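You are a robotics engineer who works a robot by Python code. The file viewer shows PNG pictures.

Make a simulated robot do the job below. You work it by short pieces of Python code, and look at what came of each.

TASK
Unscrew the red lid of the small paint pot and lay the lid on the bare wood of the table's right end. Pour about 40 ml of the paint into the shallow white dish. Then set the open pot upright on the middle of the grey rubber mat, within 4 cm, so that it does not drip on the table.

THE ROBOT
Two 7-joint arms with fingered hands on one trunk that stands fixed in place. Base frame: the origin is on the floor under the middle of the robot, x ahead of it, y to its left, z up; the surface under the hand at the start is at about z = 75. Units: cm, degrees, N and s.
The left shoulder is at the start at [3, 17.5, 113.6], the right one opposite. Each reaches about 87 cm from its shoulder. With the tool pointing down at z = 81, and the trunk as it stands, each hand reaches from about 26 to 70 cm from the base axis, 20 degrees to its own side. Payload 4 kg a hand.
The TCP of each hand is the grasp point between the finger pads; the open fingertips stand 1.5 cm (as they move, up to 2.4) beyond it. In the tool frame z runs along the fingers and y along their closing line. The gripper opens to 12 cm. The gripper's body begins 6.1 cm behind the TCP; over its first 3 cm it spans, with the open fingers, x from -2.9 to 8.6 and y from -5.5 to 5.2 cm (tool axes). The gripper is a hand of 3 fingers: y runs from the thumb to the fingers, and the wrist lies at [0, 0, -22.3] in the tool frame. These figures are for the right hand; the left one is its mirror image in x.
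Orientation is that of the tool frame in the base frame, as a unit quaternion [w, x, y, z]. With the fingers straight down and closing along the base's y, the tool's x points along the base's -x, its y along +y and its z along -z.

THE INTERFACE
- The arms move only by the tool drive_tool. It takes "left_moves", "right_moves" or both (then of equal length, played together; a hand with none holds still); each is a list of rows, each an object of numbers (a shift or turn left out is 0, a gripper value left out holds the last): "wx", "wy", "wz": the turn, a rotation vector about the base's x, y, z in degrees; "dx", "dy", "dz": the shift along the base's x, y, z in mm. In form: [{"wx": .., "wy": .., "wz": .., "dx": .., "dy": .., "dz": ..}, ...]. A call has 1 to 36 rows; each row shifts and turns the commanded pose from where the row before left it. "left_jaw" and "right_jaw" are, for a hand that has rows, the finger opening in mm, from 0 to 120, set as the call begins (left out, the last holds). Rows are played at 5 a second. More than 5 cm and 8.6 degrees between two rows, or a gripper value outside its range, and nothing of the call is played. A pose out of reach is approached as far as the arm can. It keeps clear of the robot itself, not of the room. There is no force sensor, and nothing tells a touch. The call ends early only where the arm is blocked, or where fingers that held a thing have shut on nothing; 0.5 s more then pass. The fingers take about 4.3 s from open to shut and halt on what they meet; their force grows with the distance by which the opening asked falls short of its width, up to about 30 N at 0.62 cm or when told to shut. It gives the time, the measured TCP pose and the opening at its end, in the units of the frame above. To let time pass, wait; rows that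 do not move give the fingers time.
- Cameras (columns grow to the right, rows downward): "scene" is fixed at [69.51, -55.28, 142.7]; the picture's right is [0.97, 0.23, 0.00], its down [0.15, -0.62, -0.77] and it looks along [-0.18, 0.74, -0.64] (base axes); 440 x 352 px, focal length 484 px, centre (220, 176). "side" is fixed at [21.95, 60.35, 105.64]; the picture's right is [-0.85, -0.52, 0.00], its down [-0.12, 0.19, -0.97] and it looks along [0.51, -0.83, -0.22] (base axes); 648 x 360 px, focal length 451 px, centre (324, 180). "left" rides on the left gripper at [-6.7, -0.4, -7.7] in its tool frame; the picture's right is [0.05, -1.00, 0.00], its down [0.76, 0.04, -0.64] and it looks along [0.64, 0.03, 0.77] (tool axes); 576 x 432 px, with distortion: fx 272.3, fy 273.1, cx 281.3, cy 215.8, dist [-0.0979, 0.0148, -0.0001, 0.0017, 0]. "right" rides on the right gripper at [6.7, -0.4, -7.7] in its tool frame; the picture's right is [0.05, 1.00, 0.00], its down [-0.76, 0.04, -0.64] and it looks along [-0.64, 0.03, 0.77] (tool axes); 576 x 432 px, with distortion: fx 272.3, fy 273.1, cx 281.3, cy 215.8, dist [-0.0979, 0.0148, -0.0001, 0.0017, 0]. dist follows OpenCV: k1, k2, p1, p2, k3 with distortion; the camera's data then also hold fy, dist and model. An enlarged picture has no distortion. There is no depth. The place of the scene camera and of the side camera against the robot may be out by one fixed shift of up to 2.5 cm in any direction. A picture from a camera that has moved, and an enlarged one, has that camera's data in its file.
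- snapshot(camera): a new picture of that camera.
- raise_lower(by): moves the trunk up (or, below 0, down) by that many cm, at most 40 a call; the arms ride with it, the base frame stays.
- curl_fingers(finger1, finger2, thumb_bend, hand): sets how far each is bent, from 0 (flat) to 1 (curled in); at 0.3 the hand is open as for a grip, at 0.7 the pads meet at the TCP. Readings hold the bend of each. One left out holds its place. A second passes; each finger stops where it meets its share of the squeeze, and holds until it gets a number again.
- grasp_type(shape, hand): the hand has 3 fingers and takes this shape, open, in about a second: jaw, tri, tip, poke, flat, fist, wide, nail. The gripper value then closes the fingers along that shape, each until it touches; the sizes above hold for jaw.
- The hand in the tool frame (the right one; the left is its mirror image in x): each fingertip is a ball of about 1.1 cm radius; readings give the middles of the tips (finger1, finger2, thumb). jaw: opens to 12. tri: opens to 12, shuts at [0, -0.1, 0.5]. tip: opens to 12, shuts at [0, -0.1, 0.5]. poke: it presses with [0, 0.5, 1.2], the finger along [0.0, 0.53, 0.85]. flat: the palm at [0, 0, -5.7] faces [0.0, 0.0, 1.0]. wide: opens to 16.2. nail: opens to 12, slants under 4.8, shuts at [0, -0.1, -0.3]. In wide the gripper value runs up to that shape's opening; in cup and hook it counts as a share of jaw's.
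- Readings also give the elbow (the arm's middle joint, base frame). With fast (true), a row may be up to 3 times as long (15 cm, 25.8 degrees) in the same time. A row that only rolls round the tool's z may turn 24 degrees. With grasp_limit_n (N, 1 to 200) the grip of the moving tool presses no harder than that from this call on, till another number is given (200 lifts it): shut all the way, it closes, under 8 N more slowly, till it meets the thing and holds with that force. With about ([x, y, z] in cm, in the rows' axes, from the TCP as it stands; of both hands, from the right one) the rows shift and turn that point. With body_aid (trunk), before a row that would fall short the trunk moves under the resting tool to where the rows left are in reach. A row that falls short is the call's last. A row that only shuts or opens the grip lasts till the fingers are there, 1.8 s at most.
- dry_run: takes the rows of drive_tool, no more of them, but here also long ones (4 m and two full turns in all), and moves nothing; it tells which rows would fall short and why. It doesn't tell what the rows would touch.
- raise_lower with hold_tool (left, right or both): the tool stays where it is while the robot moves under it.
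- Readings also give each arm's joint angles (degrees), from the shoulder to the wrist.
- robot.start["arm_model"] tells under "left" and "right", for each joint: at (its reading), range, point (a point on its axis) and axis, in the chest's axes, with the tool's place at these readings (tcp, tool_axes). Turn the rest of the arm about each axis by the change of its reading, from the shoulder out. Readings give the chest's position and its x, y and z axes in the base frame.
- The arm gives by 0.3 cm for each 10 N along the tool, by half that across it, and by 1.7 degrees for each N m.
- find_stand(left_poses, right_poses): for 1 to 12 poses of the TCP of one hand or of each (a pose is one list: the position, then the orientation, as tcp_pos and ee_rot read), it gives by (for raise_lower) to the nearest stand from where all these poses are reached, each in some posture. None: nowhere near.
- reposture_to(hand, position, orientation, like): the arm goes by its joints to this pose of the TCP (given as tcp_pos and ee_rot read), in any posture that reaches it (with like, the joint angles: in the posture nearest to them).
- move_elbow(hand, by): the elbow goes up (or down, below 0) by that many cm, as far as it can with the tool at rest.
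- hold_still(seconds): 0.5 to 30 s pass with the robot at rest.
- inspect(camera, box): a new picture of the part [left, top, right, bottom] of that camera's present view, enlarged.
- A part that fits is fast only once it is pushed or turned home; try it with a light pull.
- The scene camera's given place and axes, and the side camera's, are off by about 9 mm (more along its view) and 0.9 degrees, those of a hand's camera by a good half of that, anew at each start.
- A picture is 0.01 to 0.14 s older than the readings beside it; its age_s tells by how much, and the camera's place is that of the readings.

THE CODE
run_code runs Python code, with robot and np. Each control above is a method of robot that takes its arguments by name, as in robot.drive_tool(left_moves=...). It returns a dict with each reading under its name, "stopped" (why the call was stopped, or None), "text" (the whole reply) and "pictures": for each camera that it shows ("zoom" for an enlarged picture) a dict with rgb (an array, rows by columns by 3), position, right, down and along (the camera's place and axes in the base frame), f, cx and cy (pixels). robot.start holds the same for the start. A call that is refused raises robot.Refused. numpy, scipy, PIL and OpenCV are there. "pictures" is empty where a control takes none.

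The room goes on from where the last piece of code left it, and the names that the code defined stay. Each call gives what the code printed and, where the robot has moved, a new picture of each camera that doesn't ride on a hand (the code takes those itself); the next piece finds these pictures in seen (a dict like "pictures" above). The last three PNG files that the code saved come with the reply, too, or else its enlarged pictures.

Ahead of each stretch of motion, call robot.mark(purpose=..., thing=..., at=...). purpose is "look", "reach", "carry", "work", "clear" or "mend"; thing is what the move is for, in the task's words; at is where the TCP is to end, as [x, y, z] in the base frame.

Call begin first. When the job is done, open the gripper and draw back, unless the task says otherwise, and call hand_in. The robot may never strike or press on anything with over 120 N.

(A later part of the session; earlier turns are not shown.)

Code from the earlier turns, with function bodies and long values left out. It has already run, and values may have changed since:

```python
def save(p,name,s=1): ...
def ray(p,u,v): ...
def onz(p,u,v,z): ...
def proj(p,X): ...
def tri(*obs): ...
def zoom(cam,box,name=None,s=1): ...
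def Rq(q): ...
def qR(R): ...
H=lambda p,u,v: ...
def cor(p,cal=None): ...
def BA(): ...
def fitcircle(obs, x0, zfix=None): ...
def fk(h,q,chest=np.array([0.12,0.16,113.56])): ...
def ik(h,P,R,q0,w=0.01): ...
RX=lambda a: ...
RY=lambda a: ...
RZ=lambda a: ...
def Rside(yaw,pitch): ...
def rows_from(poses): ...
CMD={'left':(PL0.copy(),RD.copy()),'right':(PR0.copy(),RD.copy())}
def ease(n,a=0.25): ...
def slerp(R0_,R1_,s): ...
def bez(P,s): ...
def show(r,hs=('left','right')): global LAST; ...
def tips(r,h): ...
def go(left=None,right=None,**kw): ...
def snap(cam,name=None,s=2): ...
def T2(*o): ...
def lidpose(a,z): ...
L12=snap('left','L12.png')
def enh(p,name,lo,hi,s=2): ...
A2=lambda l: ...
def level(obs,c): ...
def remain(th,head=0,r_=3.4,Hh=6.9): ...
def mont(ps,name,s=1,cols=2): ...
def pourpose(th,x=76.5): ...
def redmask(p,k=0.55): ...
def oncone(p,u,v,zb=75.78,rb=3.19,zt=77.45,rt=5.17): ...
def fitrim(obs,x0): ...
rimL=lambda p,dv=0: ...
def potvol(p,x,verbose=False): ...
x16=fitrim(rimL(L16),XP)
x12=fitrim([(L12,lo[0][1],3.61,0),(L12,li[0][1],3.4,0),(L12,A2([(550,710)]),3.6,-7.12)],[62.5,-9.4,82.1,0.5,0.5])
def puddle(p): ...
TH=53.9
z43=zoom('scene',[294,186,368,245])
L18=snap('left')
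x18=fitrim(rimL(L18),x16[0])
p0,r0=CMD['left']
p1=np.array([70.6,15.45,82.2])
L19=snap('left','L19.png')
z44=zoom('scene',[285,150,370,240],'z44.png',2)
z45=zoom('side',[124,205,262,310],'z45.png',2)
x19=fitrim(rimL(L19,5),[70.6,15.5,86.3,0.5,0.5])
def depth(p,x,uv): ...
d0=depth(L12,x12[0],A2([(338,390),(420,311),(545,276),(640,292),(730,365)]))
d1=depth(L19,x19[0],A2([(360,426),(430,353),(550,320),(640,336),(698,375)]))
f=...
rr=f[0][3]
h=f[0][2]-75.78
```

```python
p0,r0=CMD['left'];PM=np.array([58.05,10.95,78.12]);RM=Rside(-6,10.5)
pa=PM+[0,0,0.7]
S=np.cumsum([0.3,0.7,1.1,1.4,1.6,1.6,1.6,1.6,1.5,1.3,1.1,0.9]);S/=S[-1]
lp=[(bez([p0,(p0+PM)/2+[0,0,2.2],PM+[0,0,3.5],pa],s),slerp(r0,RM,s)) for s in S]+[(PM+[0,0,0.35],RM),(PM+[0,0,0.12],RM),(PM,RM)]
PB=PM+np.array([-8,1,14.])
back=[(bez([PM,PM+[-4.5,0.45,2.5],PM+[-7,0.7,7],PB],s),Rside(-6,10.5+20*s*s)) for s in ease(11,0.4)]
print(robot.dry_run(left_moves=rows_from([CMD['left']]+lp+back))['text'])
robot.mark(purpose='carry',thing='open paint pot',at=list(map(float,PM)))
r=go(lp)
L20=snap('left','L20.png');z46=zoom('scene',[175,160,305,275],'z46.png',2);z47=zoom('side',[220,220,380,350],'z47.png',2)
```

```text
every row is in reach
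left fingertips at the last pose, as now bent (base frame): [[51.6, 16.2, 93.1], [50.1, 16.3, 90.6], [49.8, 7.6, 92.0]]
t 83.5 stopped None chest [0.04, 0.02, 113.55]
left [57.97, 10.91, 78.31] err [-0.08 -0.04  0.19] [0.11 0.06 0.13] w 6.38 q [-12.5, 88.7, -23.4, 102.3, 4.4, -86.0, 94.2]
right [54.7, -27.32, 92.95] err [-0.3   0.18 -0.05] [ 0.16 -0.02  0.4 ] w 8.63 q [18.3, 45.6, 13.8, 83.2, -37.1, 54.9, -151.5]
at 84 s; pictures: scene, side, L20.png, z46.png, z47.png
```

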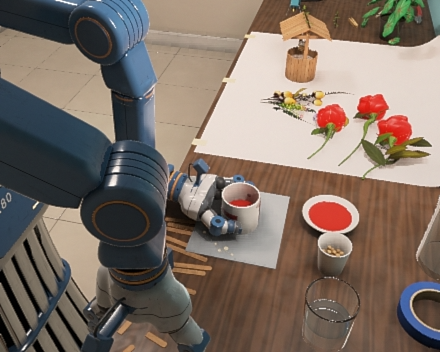

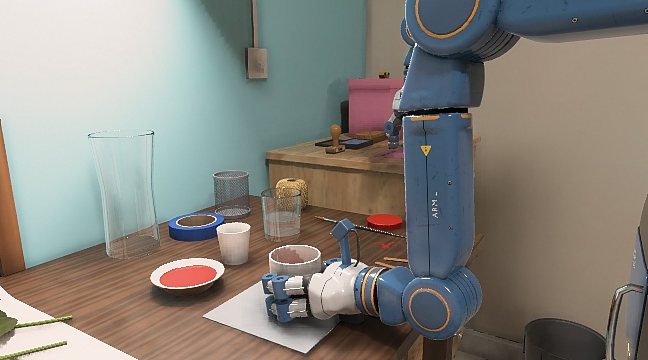

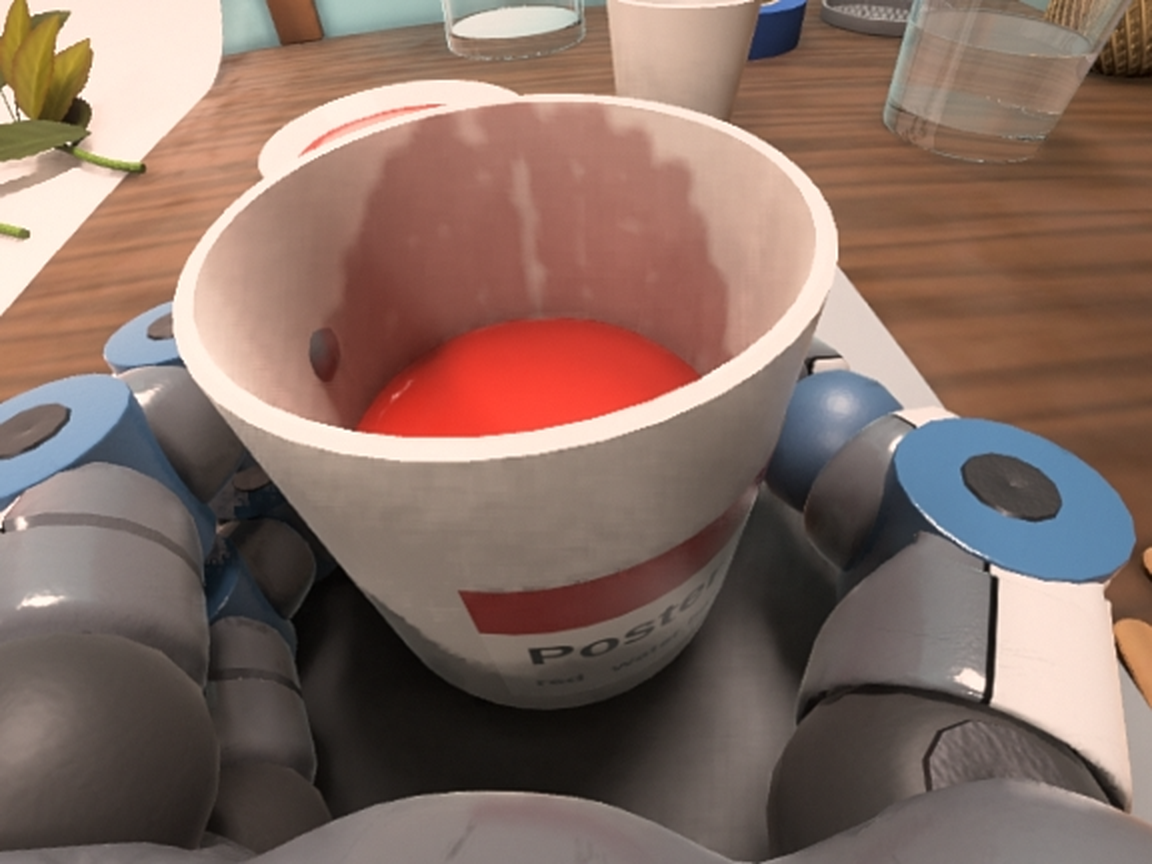

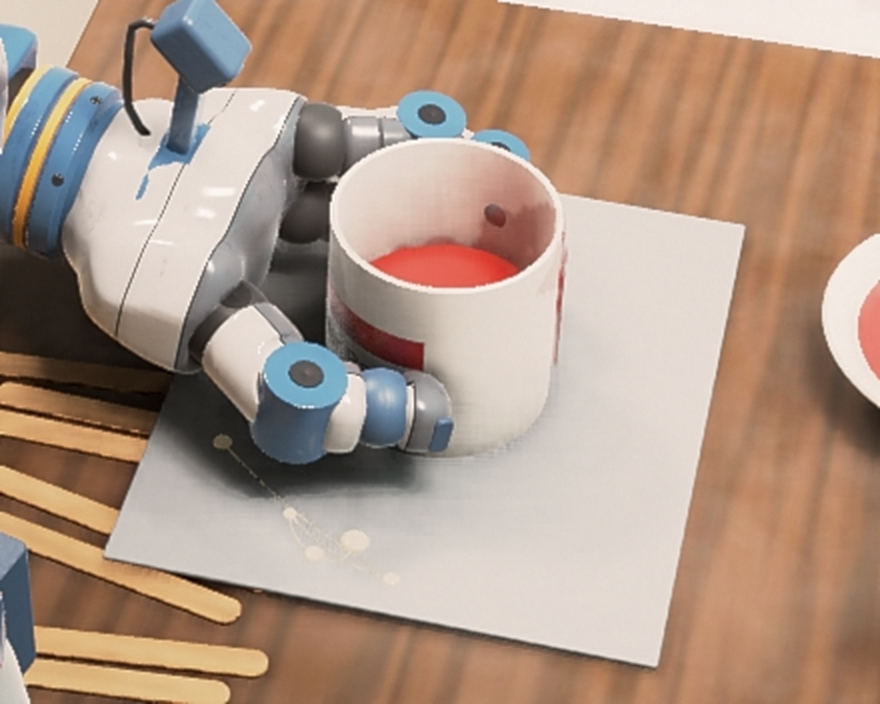

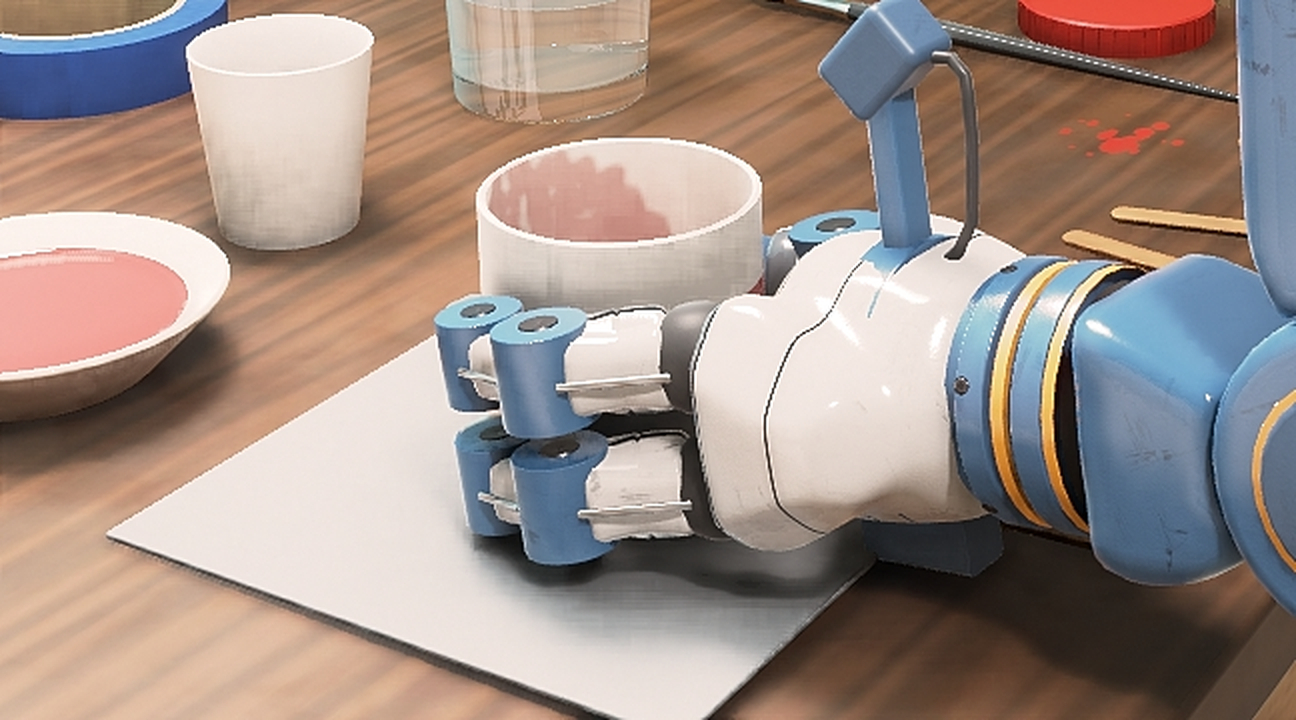

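```python
robot.mark(purpose='clear',thing='open paint pot',at=list(map(float,PB)))
r=go([(PM,RM)],left_jaw=96)
assert r['left_gripper_width']>8.8
r=go(back)
L21=snap('left','L21.png');z48=zoom('scene',[175,150,375,300],'z48.png',2.5);z49=zoom('side',[130,190,470,360],'z49.png',2)
```

```text
t 85.4 stopped None chest [0.05, 0.03, 113.55]
left [57.79, 10.99, 78.06] err [-0.26  0.04 -0.06] [0.13 0.06 0.29] w 9.6 q [-12.4, 88.8, -23.3, 102.2, 4.4, -86.0, 94.1]
right [54.7, -27.32, 92.95] err [-0.3   0.18 -0.05] [0.  0.  0.4] w 8.63 q [18.3, 45.6, 13.8, 83.2, -37.1, 54.9, -151.5]
t 88.2 stopped None chest [0.02, 0.06, 113.37]
left [50.05, 11.87, 92.26] err [ 0.   -0.08  0.14] [-0.07  0.21  0.14] w 9.66 q [-27.3, 52.0, -28.5, 137.9, 0.8, -62.6, 92.8]
right [54.7, -27.32, 92.94] err [-0.3   0.18 -0.06] [ 0.16 -0.02  0.4 ] w 8.63 q [18.3, 45.6, 13.8, 83.2, -37.1, 55.0, -151.5]
at 88 s; pictures: scene, side, L21.png, z48.png, z49.png
```

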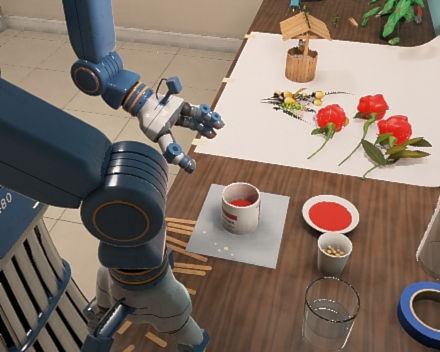

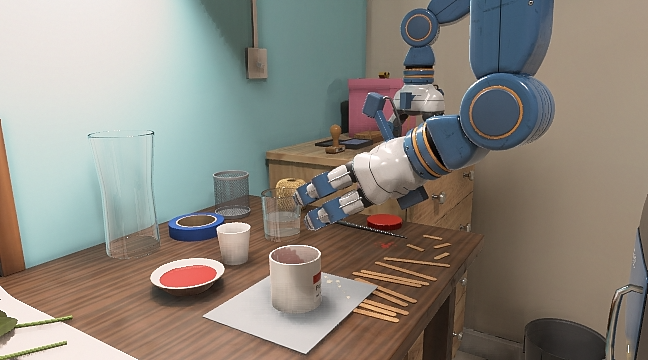

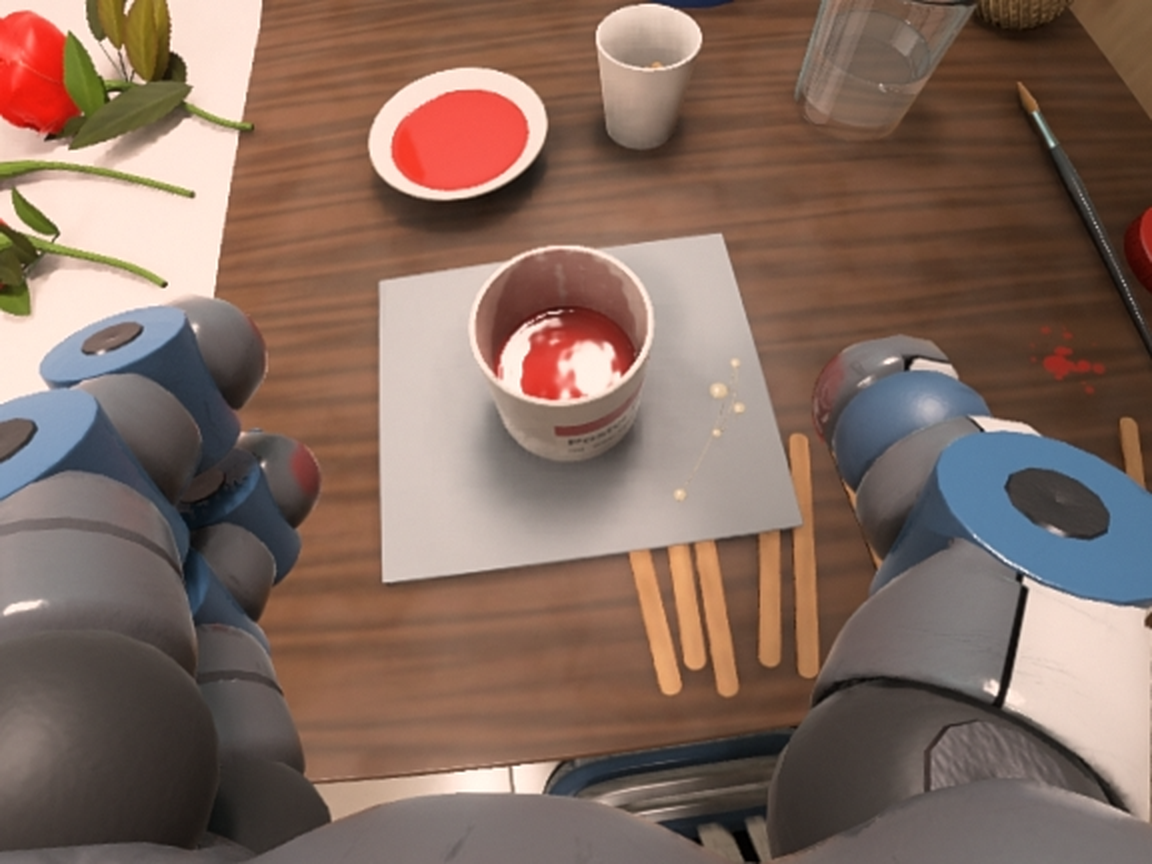

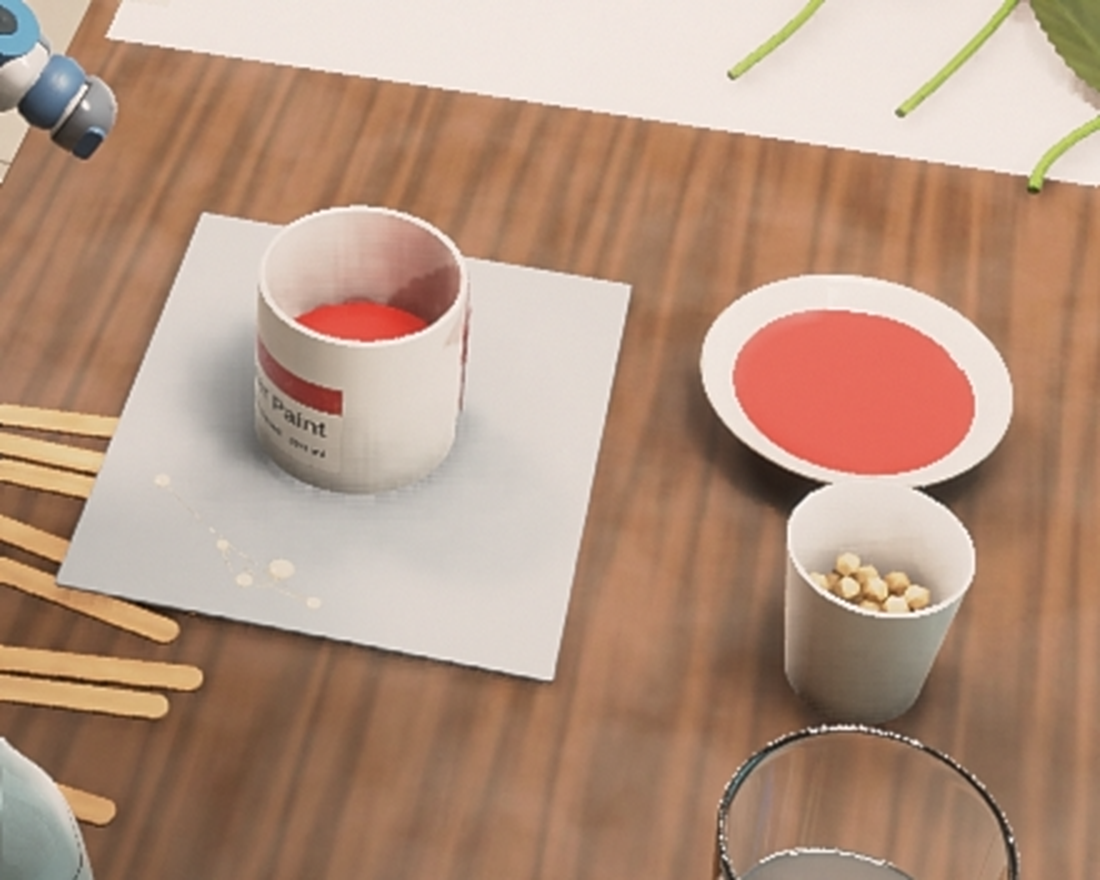

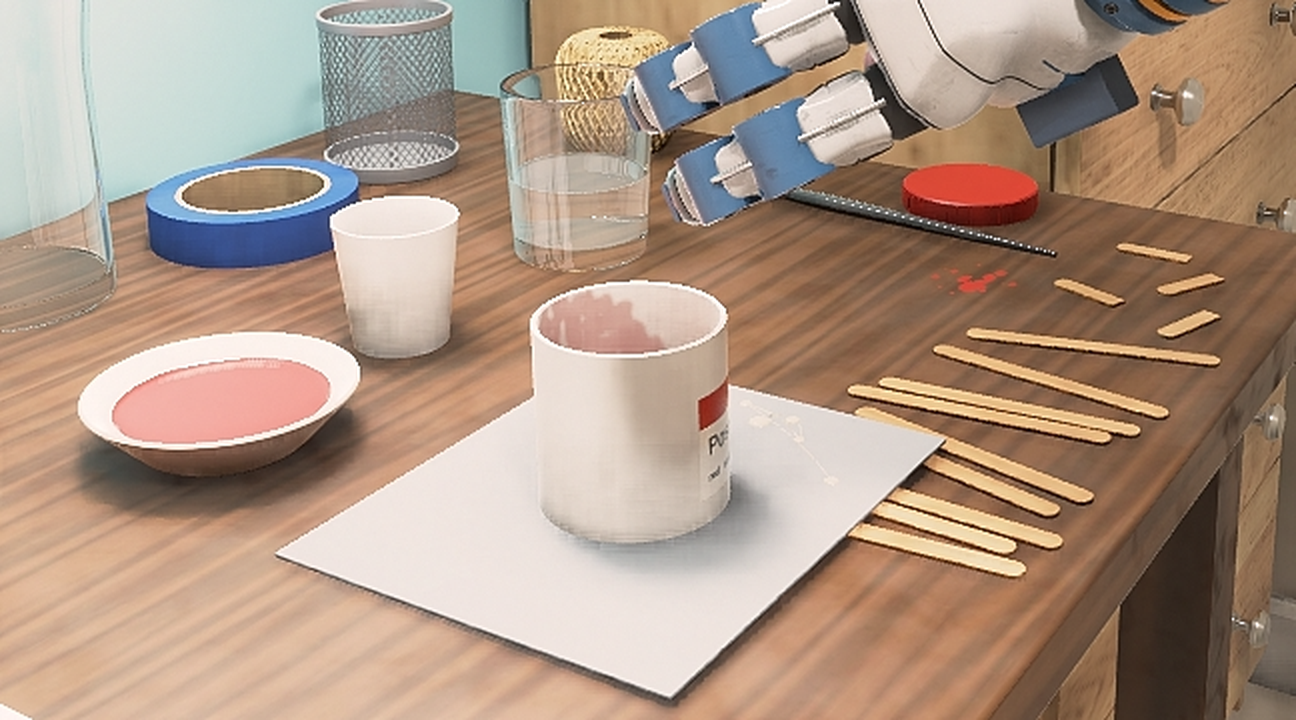

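```python
f=fitcircle([(z48,np.array([(258,272),(360,206),(469,280),(365,346)])/2.5),(z49,A2([(531,322),(630,281),(728,315),(630,358)]))],[58,11,82.4,3.6])
mc=np.mean([onz(cor(z48),u/2.5,v/2.5,75.27) for u,v in [(202,212),(631,285),(553,680),(57,581)]],0)
print(f,mc,np.linalg.norm(f[0][:2]-mc[:2]))
```

```text
(array([57.85, 11.09, 82.39,  3.62]), 0.31) [58.03 11.01 75.27] 0.19020650579053566
at 88 s; pictures: none, as the robot has not moved
```

Request:
hand_in()

```text
Handed in.
```

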